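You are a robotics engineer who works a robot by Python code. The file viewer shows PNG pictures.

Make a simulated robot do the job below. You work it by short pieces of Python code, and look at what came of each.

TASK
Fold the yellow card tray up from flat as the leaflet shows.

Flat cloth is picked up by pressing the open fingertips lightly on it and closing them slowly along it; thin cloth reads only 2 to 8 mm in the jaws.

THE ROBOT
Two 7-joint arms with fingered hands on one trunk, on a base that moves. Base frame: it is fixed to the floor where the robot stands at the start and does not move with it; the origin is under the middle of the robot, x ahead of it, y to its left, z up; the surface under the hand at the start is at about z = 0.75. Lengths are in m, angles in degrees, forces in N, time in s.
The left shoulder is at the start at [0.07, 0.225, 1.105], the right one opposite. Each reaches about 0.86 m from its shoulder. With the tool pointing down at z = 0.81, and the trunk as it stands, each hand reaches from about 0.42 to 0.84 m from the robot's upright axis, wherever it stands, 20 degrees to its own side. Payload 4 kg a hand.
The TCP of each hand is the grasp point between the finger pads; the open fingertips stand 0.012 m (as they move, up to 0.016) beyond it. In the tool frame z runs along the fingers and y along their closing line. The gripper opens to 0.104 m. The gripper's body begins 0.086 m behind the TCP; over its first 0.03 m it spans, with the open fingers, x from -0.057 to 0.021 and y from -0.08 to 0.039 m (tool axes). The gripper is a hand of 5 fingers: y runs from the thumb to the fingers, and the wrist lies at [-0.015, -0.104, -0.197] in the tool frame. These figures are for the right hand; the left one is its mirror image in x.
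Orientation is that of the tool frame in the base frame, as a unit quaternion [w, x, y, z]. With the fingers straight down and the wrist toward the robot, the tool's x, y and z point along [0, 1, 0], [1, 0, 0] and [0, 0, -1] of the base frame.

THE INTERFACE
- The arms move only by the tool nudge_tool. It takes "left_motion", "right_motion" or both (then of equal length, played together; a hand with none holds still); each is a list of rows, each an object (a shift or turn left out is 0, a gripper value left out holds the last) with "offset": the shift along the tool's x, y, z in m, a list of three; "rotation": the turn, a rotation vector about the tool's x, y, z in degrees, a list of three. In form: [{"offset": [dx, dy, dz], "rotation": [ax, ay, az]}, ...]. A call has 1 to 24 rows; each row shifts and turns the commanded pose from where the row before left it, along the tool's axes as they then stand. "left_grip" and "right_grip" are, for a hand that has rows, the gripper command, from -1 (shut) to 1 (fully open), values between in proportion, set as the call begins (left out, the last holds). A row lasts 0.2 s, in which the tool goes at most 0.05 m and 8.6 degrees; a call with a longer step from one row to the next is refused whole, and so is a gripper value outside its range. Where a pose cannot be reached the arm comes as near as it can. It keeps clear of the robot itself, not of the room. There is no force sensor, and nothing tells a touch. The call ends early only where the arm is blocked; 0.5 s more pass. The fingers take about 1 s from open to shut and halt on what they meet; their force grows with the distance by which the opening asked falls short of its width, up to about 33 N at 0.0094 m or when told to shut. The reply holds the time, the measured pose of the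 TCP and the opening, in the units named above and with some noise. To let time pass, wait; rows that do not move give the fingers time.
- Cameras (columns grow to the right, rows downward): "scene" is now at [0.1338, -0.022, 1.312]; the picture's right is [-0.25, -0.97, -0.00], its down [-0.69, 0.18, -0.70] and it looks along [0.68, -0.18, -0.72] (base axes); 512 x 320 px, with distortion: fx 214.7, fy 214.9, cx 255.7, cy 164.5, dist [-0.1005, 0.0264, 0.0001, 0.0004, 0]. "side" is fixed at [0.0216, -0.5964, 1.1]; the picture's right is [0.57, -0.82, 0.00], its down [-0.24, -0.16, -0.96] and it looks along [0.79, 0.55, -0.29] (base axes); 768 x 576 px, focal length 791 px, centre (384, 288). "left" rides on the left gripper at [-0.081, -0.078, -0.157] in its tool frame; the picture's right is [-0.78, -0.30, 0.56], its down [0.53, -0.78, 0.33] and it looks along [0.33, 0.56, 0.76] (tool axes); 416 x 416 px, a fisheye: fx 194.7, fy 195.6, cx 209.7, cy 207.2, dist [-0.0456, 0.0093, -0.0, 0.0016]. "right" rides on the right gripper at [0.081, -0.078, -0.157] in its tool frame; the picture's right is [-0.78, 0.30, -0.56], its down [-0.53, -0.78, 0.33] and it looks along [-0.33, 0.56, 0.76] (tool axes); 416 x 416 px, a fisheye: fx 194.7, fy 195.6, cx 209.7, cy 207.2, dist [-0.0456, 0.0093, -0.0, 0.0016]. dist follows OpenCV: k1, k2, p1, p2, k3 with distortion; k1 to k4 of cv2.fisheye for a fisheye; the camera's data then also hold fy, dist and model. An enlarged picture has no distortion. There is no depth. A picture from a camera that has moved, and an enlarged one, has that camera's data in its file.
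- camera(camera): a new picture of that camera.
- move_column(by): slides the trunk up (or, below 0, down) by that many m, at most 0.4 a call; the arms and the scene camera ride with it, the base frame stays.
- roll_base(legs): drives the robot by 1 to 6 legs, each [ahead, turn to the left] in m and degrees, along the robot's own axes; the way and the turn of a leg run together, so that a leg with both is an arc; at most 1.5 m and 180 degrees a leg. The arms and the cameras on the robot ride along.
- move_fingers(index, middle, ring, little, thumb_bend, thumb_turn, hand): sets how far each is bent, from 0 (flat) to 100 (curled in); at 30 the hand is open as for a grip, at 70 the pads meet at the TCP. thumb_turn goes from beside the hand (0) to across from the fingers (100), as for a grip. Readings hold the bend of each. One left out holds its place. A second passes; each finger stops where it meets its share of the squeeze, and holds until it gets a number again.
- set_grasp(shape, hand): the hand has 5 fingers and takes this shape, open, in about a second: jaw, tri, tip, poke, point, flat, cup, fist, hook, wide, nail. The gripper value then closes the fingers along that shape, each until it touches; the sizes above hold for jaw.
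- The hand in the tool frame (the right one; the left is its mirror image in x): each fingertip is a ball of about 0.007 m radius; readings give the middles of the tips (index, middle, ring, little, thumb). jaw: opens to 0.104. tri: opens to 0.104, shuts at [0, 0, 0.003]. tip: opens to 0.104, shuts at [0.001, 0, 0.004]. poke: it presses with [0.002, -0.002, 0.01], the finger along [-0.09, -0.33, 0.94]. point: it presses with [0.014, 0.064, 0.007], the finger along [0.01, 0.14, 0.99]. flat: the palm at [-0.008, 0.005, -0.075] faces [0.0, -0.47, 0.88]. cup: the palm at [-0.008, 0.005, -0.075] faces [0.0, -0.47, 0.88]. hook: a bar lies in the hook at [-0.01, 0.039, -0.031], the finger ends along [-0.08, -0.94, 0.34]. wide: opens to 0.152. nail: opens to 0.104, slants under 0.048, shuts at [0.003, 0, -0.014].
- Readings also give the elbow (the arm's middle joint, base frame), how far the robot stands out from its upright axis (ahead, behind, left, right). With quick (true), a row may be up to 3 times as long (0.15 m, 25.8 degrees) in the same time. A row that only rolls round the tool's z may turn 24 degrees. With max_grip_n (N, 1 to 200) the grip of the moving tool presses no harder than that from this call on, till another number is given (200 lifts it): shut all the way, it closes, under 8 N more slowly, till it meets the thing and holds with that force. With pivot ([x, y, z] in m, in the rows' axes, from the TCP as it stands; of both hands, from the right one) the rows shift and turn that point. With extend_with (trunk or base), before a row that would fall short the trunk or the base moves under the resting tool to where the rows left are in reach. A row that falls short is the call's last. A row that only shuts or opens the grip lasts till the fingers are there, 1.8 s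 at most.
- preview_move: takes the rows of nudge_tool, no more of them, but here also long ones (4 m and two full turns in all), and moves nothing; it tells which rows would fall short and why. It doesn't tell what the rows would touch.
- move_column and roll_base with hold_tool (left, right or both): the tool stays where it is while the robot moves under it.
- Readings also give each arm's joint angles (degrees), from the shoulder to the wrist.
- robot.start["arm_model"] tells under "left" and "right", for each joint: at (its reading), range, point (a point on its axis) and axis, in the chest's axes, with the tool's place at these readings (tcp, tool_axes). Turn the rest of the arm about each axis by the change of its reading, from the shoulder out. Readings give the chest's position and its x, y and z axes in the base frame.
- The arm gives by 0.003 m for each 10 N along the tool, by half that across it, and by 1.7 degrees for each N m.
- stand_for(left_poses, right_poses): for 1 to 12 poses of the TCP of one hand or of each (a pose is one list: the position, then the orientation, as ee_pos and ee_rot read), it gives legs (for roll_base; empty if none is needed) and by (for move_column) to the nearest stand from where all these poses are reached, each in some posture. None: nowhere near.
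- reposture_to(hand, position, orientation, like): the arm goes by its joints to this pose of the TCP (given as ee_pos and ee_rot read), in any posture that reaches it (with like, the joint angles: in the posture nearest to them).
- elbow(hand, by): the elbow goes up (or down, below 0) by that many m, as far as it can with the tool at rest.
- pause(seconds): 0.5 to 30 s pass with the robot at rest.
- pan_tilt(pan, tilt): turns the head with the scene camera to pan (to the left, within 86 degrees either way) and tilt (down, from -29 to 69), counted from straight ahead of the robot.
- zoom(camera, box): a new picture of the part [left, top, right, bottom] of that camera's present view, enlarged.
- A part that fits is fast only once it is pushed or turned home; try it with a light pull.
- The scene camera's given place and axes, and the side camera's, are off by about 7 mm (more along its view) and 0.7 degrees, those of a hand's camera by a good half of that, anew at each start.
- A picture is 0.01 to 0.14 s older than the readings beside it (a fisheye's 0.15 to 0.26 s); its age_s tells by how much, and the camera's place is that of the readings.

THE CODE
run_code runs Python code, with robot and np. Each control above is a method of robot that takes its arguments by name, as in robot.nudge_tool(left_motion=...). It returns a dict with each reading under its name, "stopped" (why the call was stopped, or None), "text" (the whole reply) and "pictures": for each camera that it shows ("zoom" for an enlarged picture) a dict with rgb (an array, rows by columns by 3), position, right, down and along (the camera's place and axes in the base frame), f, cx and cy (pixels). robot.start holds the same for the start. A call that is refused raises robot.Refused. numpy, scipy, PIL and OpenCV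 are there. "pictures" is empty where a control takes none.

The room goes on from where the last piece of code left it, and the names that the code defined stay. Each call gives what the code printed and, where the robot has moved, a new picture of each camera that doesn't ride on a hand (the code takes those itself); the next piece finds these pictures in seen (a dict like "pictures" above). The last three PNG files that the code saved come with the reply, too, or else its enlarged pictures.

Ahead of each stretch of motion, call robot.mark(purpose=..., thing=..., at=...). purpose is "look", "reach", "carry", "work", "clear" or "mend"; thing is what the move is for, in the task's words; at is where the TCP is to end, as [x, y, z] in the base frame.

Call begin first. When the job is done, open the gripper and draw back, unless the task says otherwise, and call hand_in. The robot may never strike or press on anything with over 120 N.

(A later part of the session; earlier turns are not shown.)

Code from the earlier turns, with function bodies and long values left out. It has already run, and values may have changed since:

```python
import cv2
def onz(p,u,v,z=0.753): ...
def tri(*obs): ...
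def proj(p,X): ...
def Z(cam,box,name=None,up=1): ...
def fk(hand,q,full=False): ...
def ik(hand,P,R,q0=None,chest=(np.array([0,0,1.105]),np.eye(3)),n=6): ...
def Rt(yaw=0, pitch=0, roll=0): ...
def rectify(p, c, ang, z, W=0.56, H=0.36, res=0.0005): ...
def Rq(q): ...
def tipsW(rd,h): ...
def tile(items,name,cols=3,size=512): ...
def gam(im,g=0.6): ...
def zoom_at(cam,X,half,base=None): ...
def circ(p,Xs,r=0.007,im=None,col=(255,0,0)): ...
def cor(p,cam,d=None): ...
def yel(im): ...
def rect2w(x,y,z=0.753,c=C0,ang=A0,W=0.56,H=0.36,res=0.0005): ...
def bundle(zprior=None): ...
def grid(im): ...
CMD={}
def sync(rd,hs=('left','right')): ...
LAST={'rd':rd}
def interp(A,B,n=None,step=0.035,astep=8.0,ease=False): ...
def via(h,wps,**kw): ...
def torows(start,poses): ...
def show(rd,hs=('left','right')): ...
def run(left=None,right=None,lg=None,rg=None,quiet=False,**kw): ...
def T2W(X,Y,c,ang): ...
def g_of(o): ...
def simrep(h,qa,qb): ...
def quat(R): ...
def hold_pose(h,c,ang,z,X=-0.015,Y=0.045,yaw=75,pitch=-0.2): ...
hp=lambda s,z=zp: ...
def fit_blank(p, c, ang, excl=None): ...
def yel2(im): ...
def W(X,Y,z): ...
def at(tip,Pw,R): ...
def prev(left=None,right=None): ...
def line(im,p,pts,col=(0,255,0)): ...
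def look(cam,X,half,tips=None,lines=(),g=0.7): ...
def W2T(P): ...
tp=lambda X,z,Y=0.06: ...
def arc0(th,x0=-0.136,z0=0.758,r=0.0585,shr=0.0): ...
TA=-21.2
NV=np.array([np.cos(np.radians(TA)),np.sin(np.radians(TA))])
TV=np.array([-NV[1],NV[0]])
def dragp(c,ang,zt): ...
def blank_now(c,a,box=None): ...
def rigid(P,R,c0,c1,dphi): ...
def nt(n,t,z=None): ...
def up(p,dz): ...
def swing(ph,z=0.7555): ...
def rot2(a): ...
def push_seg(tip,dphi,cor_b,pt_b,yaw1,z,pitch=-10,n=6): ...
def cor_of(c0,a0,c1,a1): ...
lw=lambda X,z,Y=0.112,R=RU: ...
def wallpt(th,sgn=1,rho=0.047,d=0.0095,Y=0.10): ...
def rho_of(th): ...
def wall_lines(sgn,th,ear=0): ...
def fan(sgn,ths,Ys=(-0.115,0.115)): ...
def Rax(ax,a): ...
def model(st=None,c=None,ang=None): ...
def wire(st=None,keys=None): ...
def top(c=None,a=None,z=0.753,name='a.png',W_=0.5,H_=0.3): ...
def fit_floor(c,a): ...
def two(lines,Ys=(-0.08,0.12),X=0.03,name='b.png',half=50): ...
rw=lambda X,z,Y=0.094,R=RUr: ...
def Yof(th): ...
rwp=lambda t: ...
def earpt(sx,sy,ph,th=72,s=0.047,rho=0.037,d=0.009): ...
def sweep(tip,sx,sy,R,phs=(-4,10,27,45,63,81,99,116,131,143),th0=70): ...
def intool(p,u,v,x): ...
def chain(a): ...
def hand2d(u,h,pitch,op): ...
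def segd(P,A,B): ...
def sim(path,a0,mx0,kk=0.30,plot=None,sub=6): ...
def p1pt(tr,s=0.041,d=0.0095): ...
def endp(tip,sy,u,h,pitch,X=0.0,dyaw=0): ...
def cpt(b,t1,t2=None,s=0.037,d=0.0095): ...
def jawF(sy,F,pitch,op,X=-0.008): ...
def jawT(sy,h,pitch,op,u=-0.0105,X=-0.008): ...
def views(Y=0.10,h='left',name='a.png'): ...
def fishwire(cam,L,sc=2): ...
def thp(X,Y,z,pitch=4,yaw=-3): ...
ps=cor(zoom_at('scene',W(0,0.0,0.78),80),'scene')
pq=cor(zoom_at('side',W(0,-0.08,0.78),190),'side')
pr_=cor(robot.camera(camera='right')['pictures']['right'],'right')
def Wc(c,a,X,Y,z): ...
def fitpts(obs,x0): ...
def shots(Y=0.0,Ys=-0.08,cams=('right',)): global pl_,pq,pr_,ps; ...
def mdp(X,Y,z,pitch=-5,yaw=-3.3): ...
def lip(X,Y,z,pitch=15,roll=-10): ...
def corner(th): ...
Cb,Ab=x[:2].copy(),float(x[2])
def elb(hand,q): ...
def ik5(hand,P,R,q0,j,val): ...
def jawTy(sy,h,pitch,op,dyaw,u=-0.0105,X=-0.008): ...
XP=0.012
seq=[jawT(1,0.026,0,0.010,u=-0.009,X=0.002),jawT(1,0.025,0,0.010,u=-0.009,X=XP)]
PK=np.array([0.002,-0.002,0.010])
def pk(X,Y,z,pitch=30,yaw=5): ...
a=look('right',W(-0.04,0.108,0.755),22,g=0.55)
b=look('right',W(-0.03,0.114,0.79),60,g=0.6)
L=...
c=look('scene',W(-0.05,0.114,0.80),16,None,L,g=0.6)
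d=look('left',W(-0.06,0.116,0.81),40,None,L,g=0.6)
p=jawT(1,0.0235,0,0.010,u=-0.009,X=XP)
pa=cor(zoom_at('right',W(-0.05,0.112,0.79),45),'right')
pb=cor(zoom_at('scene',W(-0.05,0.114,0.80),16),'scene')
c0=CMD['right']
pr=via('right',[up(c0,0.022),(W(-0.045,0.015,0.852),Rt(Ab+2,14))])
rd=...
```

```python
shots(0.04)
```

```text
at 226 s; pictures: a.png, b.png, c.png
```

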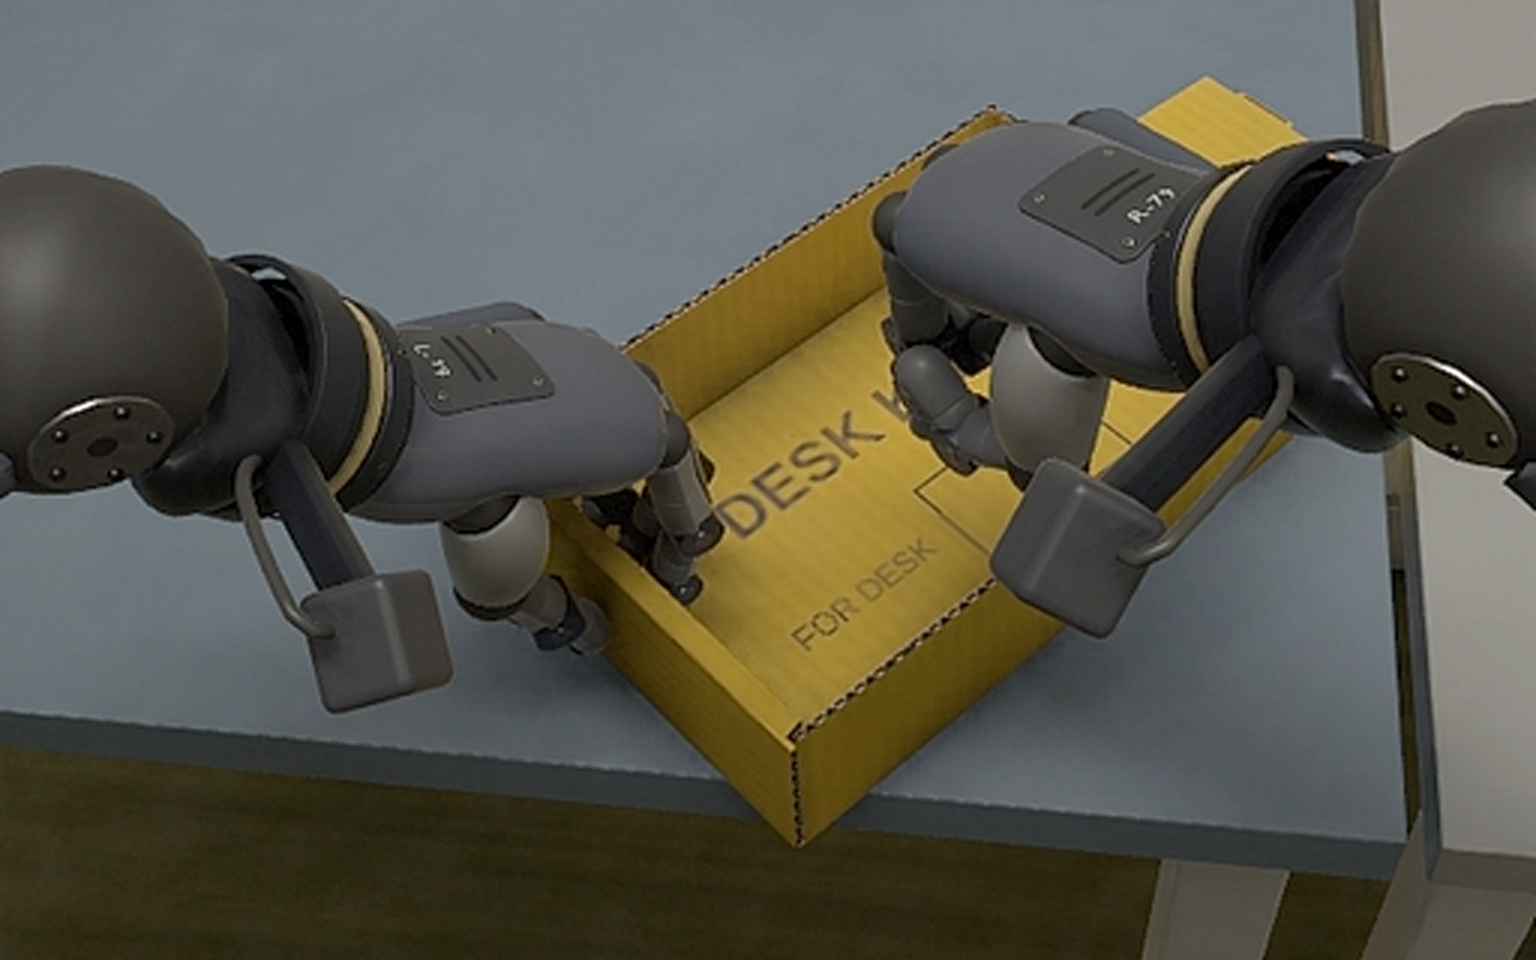

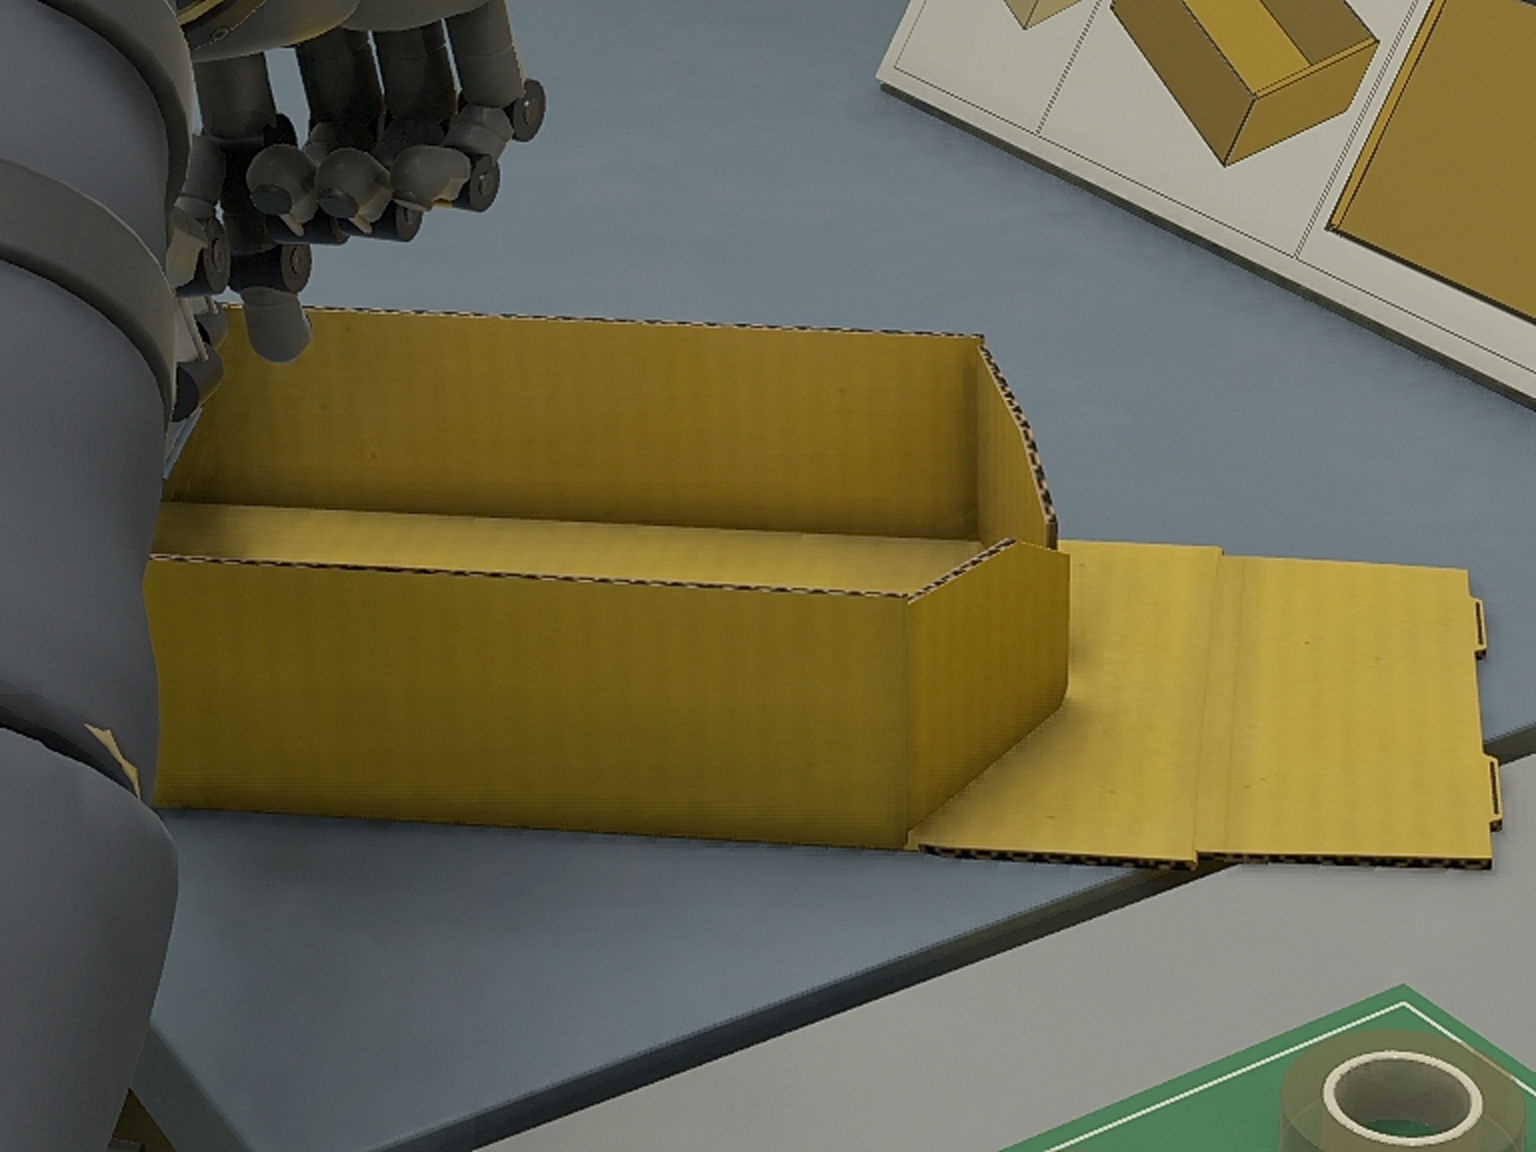

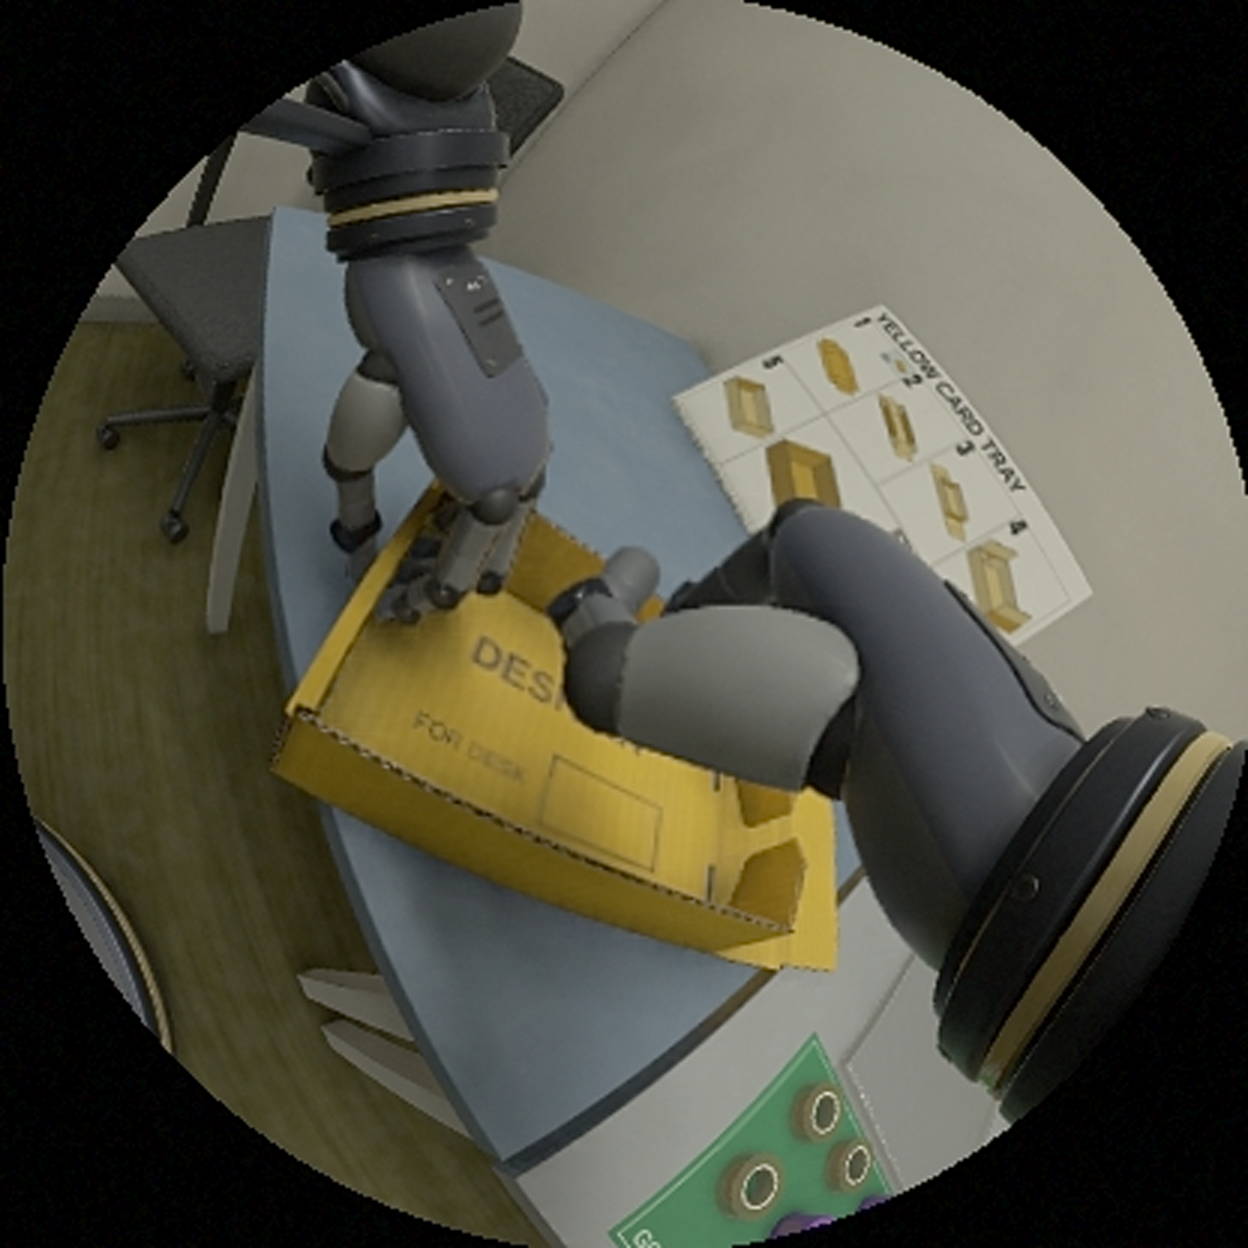

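```python
obs=[(pq,2,(982,338),('w',1,-1)),(pq,2,(908,597),('w',-1,-1)),(pq,2,(904,850),('p',-.078,-.116,.750)),(pq,2,(1196,858),('p',-.0775,-.178,.753)),(pq,2,(1222,548),('p',.0775,-.178,.753)),
     (pq,2,(1492,860),('p',-.071,-.2405,.753)),(pq,2,(1467,570),('p',.071,-.2405,.753)),
     (ps,3,(993,107),('w',1,-1)),(ps,3,(798,735),('w',-1,1)),(ps,3,(800,848),('p',-.078,.119,.750)),(ps,3,(1204,76),('p',.071,-.2405,.753)),
     (pr_,3,(299,713),('w',-1,1)),(pr_,3,(792,929),('w',-1,-1)),(pr_,3,(273,770),('p',-.078,.119,.750)),(pr_,3,(836,967),('p',-.0775,-.178,.753))]
x=fitpts(obs,[0.525,-0.103,28,90,90])
Cb,Ab=x[:2].copy(),float(x[2]); print(Cb@NV,Cb@TV,Ab-TA)
print(W2T(tipsW(LAST['rd'],'left')).round(4))
r=robot.preview_move(right_motion=[{'offset':[0,0,0.0001]}]); t=np.array(r['right fingertips at the last pose, as now bent (base frame)']); P,R=CMD['right']; print(((t-P)@R).round(4))
PK=np.array([0.002,0.0056,0.0057])
pr=via('right',[pk(-0.042,0.075,0.843,26,0),pk(-0.037,0.1115,0.830,30,0)])
print(len(pr))
if prev(right=pr):
    robot.mark(purpose='reach',thing='top of the inner wall',at=[float(x) for x in pr[-1][0]])
    rd=run(right=pr); tr=tipsW(rd,'right'); print(W2T(tr).round(4))
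    L=[np.array([W(-0.0735,0.1095,0.8135),W(0.0735,0.1095,0.8135)]),np.array([W(-0.0775,0.119,0.8135),W(0.0775,0.119,0.8135)])]
    c=look('scene',W(-0.04,0.114,0.81),22,tr[:1],L,g=0.6); d=look('left',W(-0.04,0.116,0.81),50,tr[:1],L,g=0.6); e=look('right',W(-0.04,0.116,0.81),50,tr[:1],L,g=0.6)
    tile([cv2.resize(c,(768,480)),cv2.resize(d,(600,600)),cv2.resize(e,(600,600))],'a.png',2)
```

```text
[ 0.5302 -0.1076 28.4717 93.0732 90.3019] res mm [  0.4  -0.1   1.   -1.2   2.9   0.2   2.4  -1.    1.2  -0.1   2.5  -1.3
   1.3  -0.1   0.1   0.    0.1  -0.2   0.4   0.2   0.2  -1.    3.1   2.1
   1.7   0.3   1.    1.7 -34.3  -0.2]
0.5332045144174318 0.09136615177299434 49.67168119178528
[[0.0042 0.1083 0.7734]
 [0.0223 0.1071 0.7758]
 [0.0393 0.1066 0.7772]
 [0.0539 0.1061 0.7904]
 [0.0119 0.1266 0.778 ]]
[[ 0.0031  0.0056  0.0055]
 [-0.0091 -0.0029 -0.045 ]
 [-0.0243 -0.0068 -0.0512]
 [-0.0382 -0.009  -0.0569]
 [ 0.0102 -0.0003 -0.0392]]
4
every row is in reach
right pos [ 0.4408 -0.0304  0.8336] err mm [2.1 2.3 1.5] rot err [-0.   0.1  0.2] open 0.0 bend [71.0, 93.0, 95.0, 96.0, 100.0, 100.0]
   q [25.8, 17.6, -52.4, 119.8, 16.5, -53.6, 18.2] tips [[0.0023, 0.0001, 0.0032], [-0.0085, -0.0042, -0.0469], [-0.0247, -0.0073, -0.0567], [-0.037, -0.0088, -0.0625], [0.0061, -0.0026, -0.0417]]
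t 227.8 stopped None
[[-0.0401  0.1128  0.8309]
 [-0.0687  0.1019  0.8722]
 [-0.0762  0.0856  0.8791]
 [-0.0804  0.0733  0.8834]
 [-0.0648  0.1165  0.8685]]
at 228 s; pictures: scene, side, a.png
```

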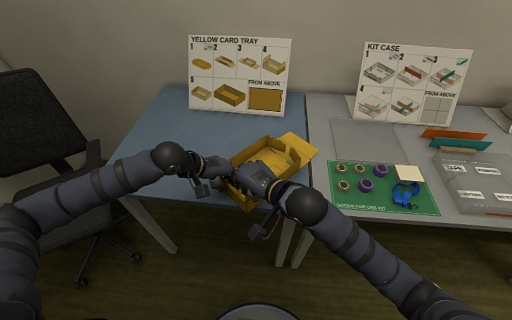

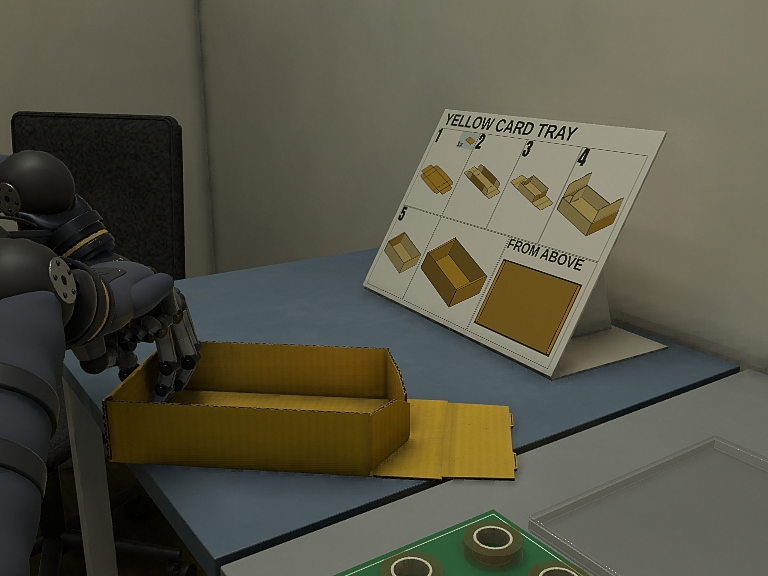

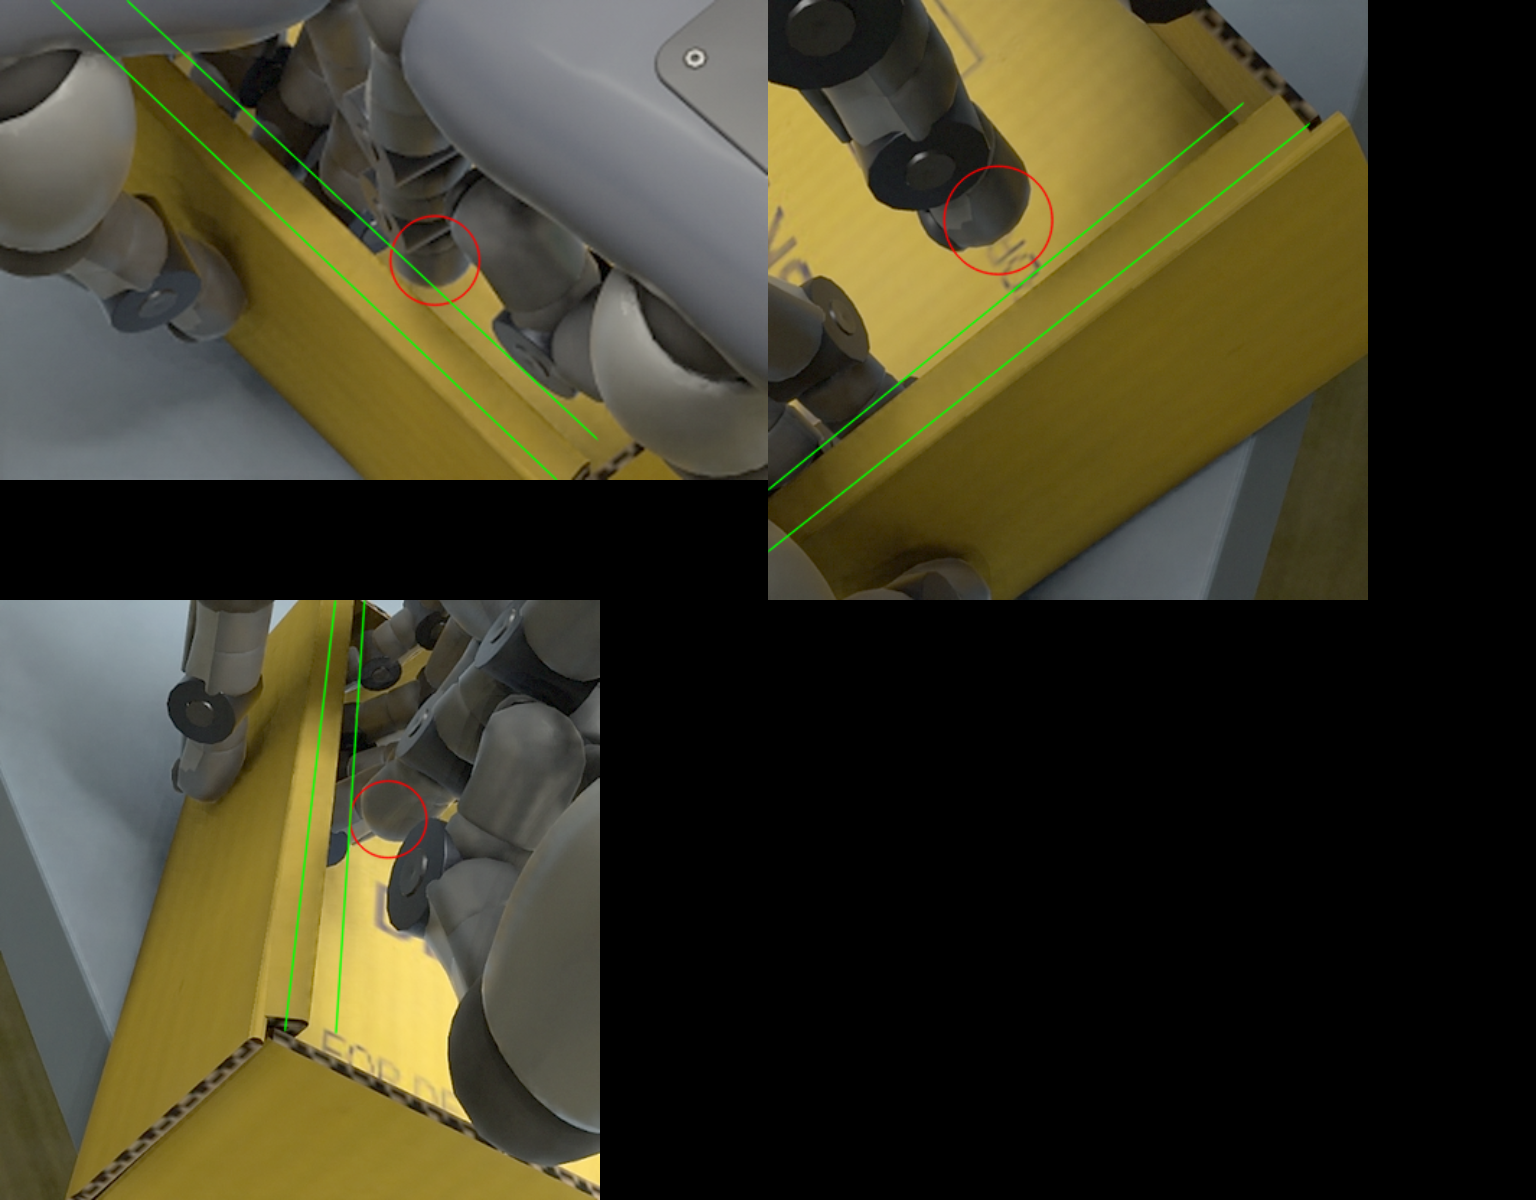

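```python
x=fitpts(obs[:-1],[0.525,-0.103,28,90,90])
Cb,Ab=x[:2].copy(),float(x[2])
PK=np.array([0.0023,0.0001,0.0032])
print(W2T(tipsW(LAST['rd'],'left')).round(4)); print(W2T(tipsW(LAST['rd'],'right'))[0].round(4))
pe=LAST['right']; print('strip inner corner by right cam',[W2T(onz(pe,308*416/600,(1020-600)*416/600,z)).round(4) for z in (0.813,0.816)])
cl=CMD['left']
pr=[pk(-0.038,0.1120,0.826,30,0),pk(-0.038,0.1120,0.819,30,0),pk(-0.038,0.1120,0.813,30,0),pk(-0.038,0.1120,0.809,30,0)]
pl=[up(cl,-0.001),up(cl,-0.002),up(cl,-0.003),up(cl,-0.003)]
if prev(left=pl,right=pr):
    robot.mark(purpose='work',thing='top of the inner wall',at=[float(x) for x in pr[-1][0]])
    rd=run(left=pl,right=pr); tr=tipsW(rd,'right'); print(W2T(tr).round(4)); print(W2T(tipsW(rd,'left')).round(4))
    c=look('scene',W(-0.04,0.114,0.81),22,g=0.6); d=look('left',W(-0.04,0.116,0.81),50,g=0.6); e=look('right',W(-0.06,0.116,0.81),25,g=0.6); f=look('side',W(-0.03,0.11,0.785),50,g=0.6)
    tile([cv2.resize(c,(768,480)),cv2.resize(d,(576,576)),cv2.resize(e,(576,576)),f],'a.png',2)
```

```text
[ 0.5295 -0.1064 28.1933 92.7637 89.9982] res mm [-0.7 -0.1 -0.9 -1.   1.   0.4  0.6 -0.7  0.2  0.2  0.7 -0.8  0.3  0.4
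 -0.5  0.6 -1.4  0.7 -1.3  1.   0.4  0.1  1.7  0.9  0.6  0.8 -0.3  0.3]
[[0.0036 0.107  0.7732]
 [0.0221 0.1073 0.7762]
 [0.0378 0.1069 0.7782]
 [0.0532 0.1048 0.7903]
 [0.0116 0.1246 0.776 ]]
[-0.0406  0.1112  0.8309]
strip inner corner by right cam [array([[-0.0738,  0.1128,  0.813 ]]), array([[-0.0766,  0.1147,  0.816 ]])]
every row is in reach
left pos [0.4831 0.0075 0.7767] err mm [ 1.6 -0.8  1.7] rot err [-0.1 -0.2 -0.3] open 0.014 bend [64.0, 66.0, 66.0, 66.0, 72.0, 100.0]
   q [46.9, 53.2, -62.2, 115.8, 56.9, -56.3, 12.6] tips [[-0.0074, 0.0163, 0.0037], [0.0111, 0.0146, 0.0007], [0.0267, 0.0138, -0.0014], [0.0422, 0.0147, -0.0135], [-0.0007, -0.0019, 0.0009]]
right pos [ 0.4413 -0.0281  0.8216] err mm [-1.4  0.4  9.9] rot err [ 0.5 -0.8  0. ] open 0.0 bend [70.0, 93.0, 95.0, 96.0, 100.0, 100.0]
   q [23.8, 17.3, -52.9, 118.0, 14.2, -50.1, 17.9] tips [[0.0017, 0.0028, 0.0043], [-0.0085, -0.0042, -0.0469], [-0.0247, -0.0073, -0.0567], [-0.037, -0.0088, -0.0625], [0.0061, -0.0026, -0.0417]]
t 229.1 stopped None
[[-0.0362  0.1124  0.8194]
 [-0.0685  0.1022  0.8597]
 [-0.0762  0.086   0.8665]
 [-0.0805  0.0737  0.8707]
 [-0.0644  0.1168  0.856 ]]
[[0.0043 0.1066 0.773 ]
 [0.0229 0.1069 0.7761]
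 [0.0385 0.1066 0.7782]
 [0.0538 0.1045 0.7904]
 [0.0123 0.1243 0.7758]]
at 229 s; pictures: scene, side, a.png
```

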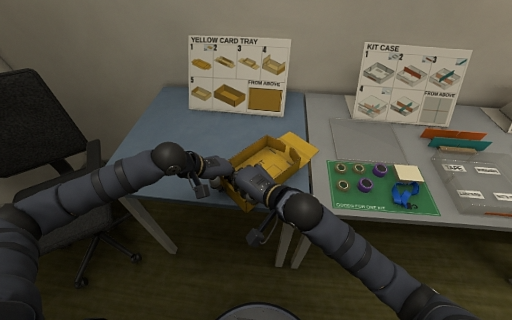

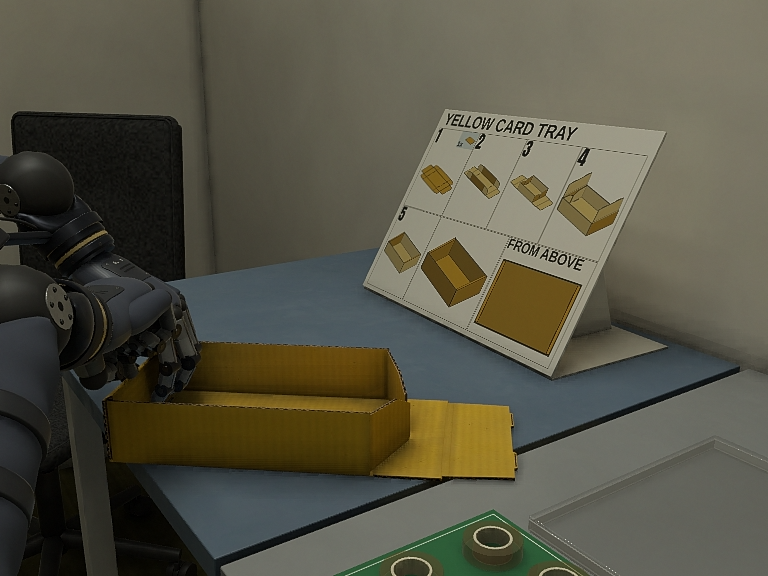

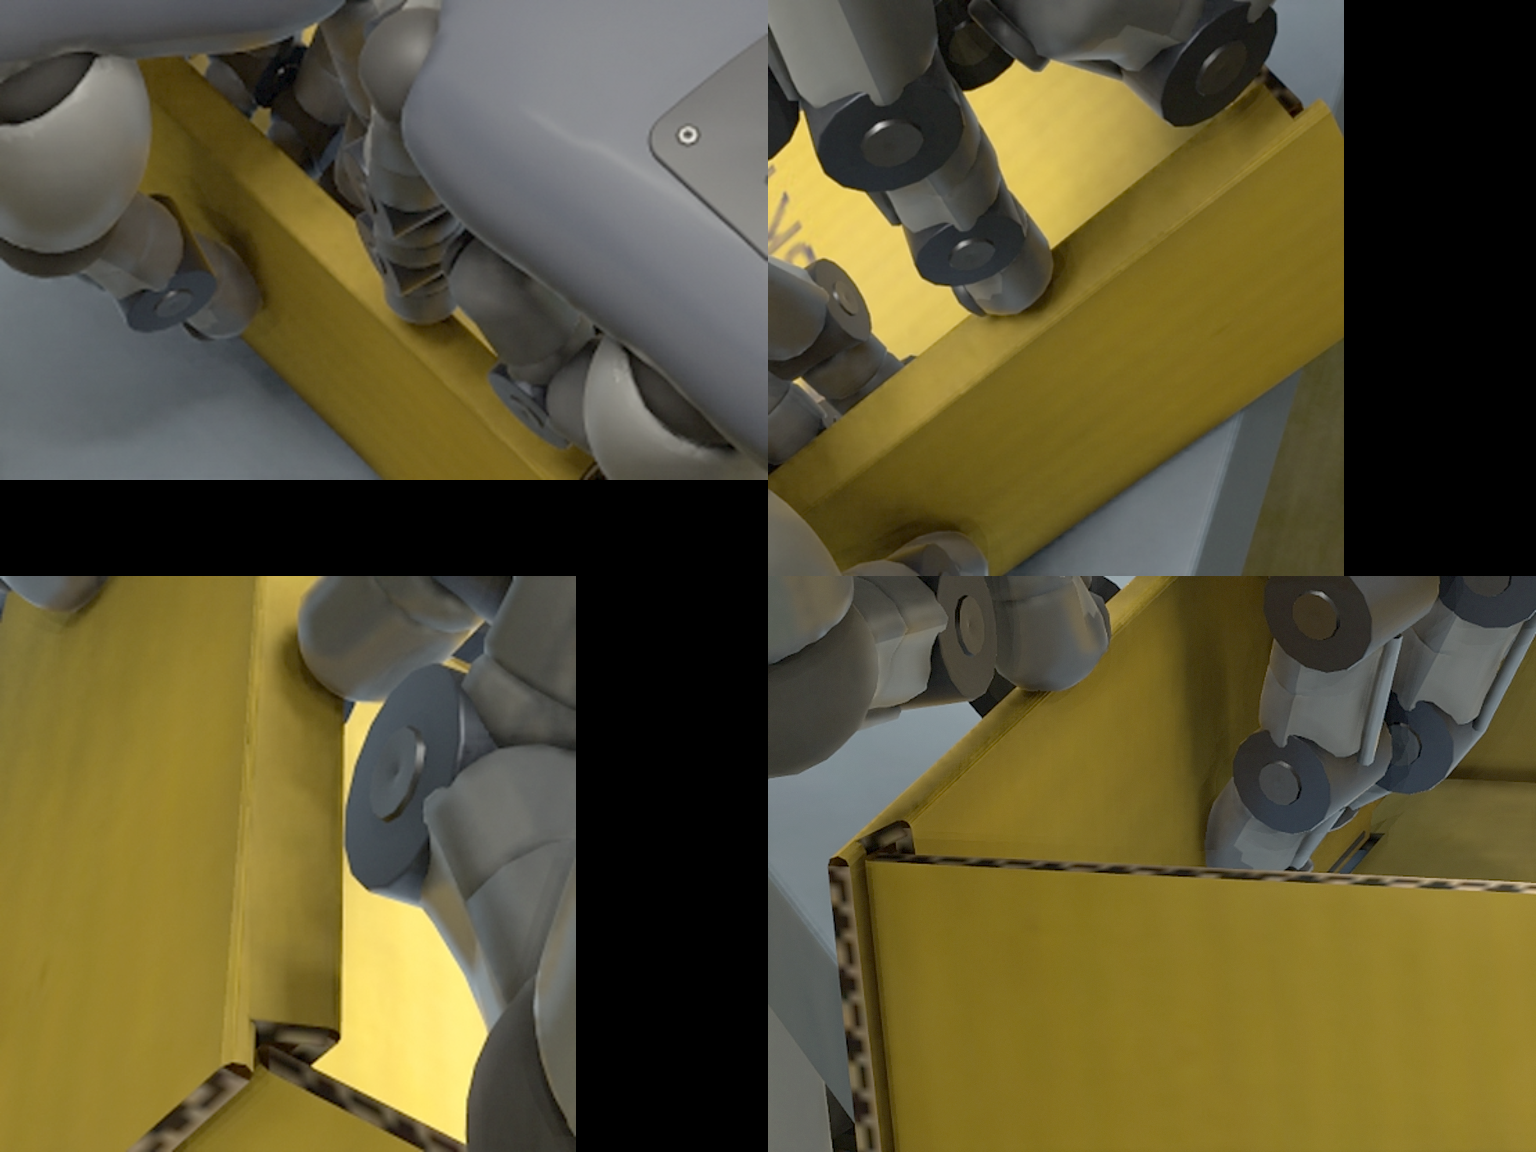

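```python
a=look('side',W(0.04,0.112,0.756),16,g=0.5); b=look('side',W(-0.074,0.114,0.812),14,g=0.6)
tile([a,b],'a.png',2)
```

```text
at 229 s; pictures: a.png
```

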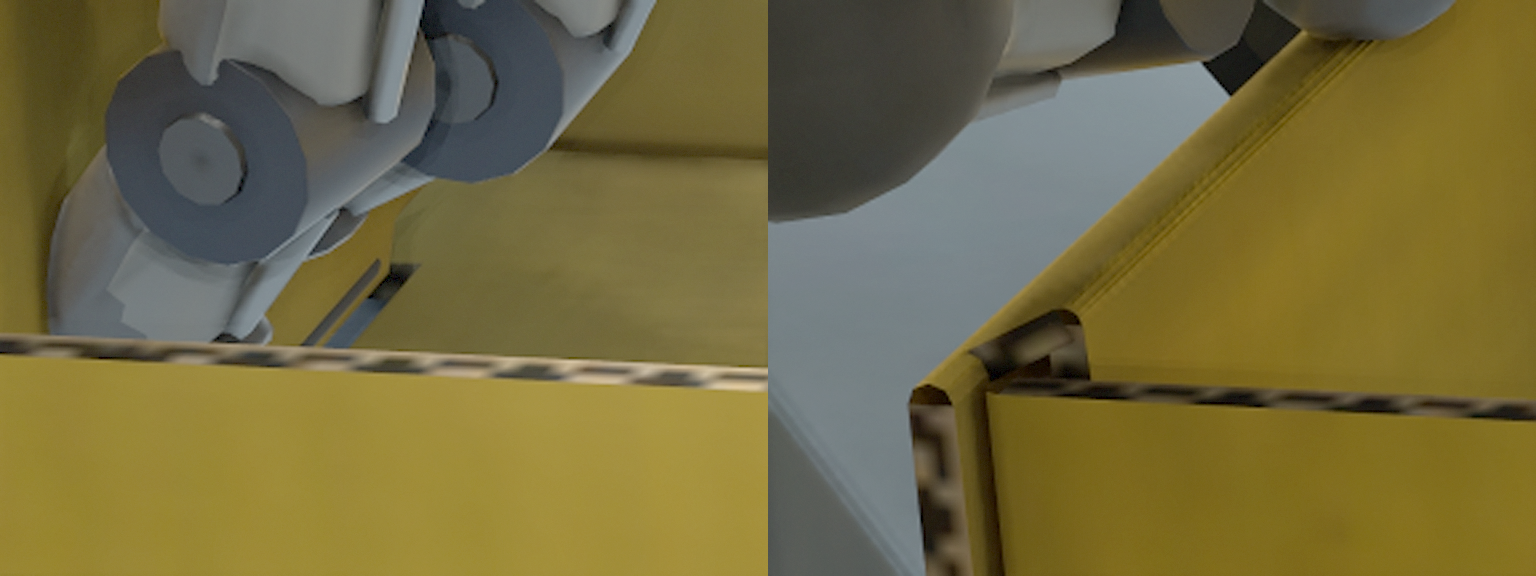

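```python
cl=CMD['left']
robot.mark(purpose='work',thing='tabs of the inner wall',at=[float(x) for x in cl[0]])
rd=run(left=[up(cl,0.001),up(cl,0.002),up(cl,0.002)],lg=g_of(0.019)); show(rd,['right'])
print(W2T(tipsW(rd,'left')).round(4)); print(W2T(tipsW(rd,'right'))[0].round(4))
def tabs():
    a=look('side',W(0.04,0.112,0.756),16,g=0.5); b=look('side',W(-0.074,0.114,0.812),14,g=0.6); c=look('side',W(-0.03,0.11,0.785),50,g=0.6)
    d=look('right',W(-0.04,0.116,0.80),50,g=0.6)
    tile([a,b,c,cv2.resize(d,(576,576))],'a.png',2)
tabs()
```

```text
left pos [0.4811 0.0084 0.7769] err mm [-0.4  0.1 -0.1] rot err [ 0.   0.  -0.3] open 0.0193 bend [62.0, 64.0, 64.0, 64.0, 76.0, 100.0]
   q [47.0, 53.3, -62.1, 116.0, 57.1, -56.6, 12.7] tips [[-0.0083, 0.0182, 0.003], [0.0121, 0.0176, 0.0012], [0.0267, 0.0171, -0.0004], [0.042, 0.0175, -0.0129], [-0.0016, -0.0044, 0.0005]]
t 230.8 stopped None
right pos [ 0.4417 -0.0267  0.8211] err mm [-1.   1.8  9.4] rot err [ 0.5 -0.7  0. ] open 0.0 bend [71.0, 93.0, 95.0, 96.0, 100.0, 100.0]
   q [23.9, 17.2, -52.9, 117.7, 14.2, -49.9, 17.9] tips [[0.0029, 0.0014, 0.0029], [-0.0085, -0.0042, -0.0469], [-0.0247, -0.0073, -0.0567], [-0.037, -0.0088, -0.0625], [0.0061, -0.0026, -0.0417]]
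t 230.8 stopped None
[[0.0019 0.1065 0.7739]
 [0.0223 0.1056 0.7757]
 [0.0369 0.105  0.7773]
 [0.0521 0.1035 0.7898]
 [0.0103 0.1286 0.7764]]
[-0.0371  0.1146  0.8193]
at 231 s; pictures: scene, side, a.png
```

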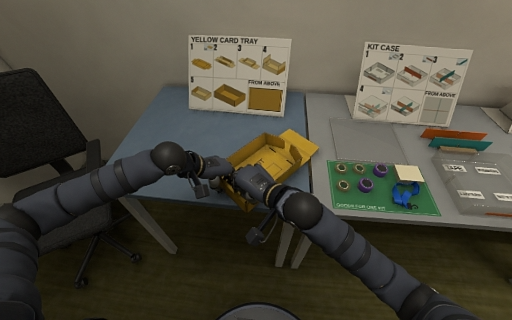

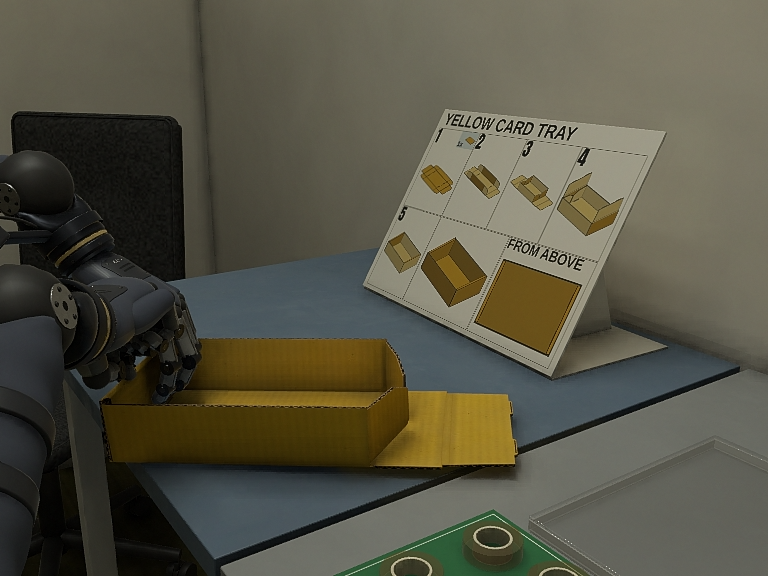

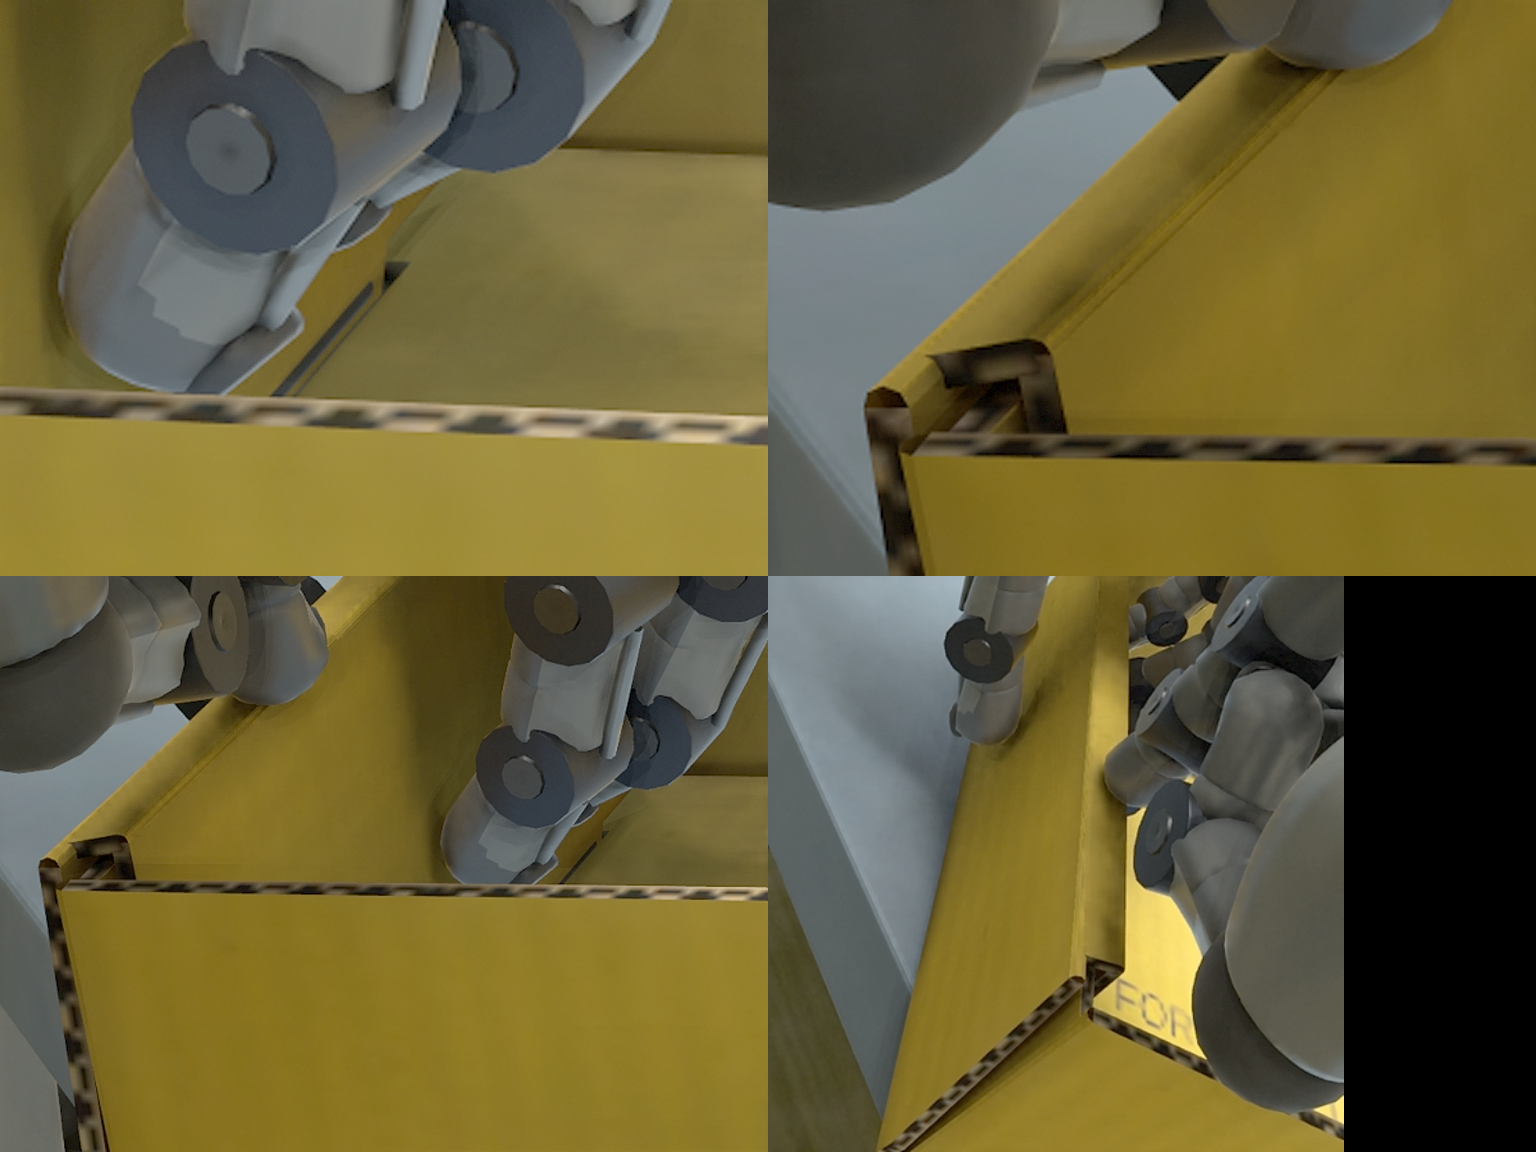

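```python
pr=[pk(-0.038,0.1120,0.812,30,0),pk(-0.038,0.1120,0.816,30,0),pk(-0.038,0.1120,0.820,30,0),pk(-0.039,0.1115,0.828,30,0)]
robot.mark(purpose='clear',thing='top of the inner wall',at=[float(x) for x in pr[-1][0]])
rd=run(right=pr); show(rd,['left'])
tabs()
```

```text
right pos [ 0.4417 -0.0294  0.8305] err mm [-0.4 -0.  -0.2] rot err [ 0.   0.  -0.1] open 0.0 bend [73.0, 93.0, 95.0, 96.0, 100.0, 100.0]
   q [25.2, 16.9, -52.5, 119.2, 15.5, -53.3, 18.2] tips [[0.0025, -0.0054, 0.0014], [-0.0085, -0.0042, -0.0469], [-0.0247, -0.0073, -0.0567], [-0.037, -0.0088, -0.0625], [0.0062, -0.0041, -0.0409]]
t 232.5 stopped None
left pos [0.4816 0.0086 0.777 ] err mm [0.1 0.3 0. ] rot err [-0.   0.1 -0.3] open 0.017 bend [63.0, 66.0, 67.0, 64.0, 65.0, 100.0]
   q [47.1, 53.3, -62.1, 116.1, 57.2, -56.6, 12.6] tips [[-0.0083, 0.0173, 0.0035], [0.0125, 0.0135, 0.0019], [0.0273, 0.0138, -0.0007], [0.042, 0.0175, -0.0129], [-0.0012, -0.0066, 0.0001]]
t 232.5 stopped None
at 233 s; pictures: scene, side, a.png
```

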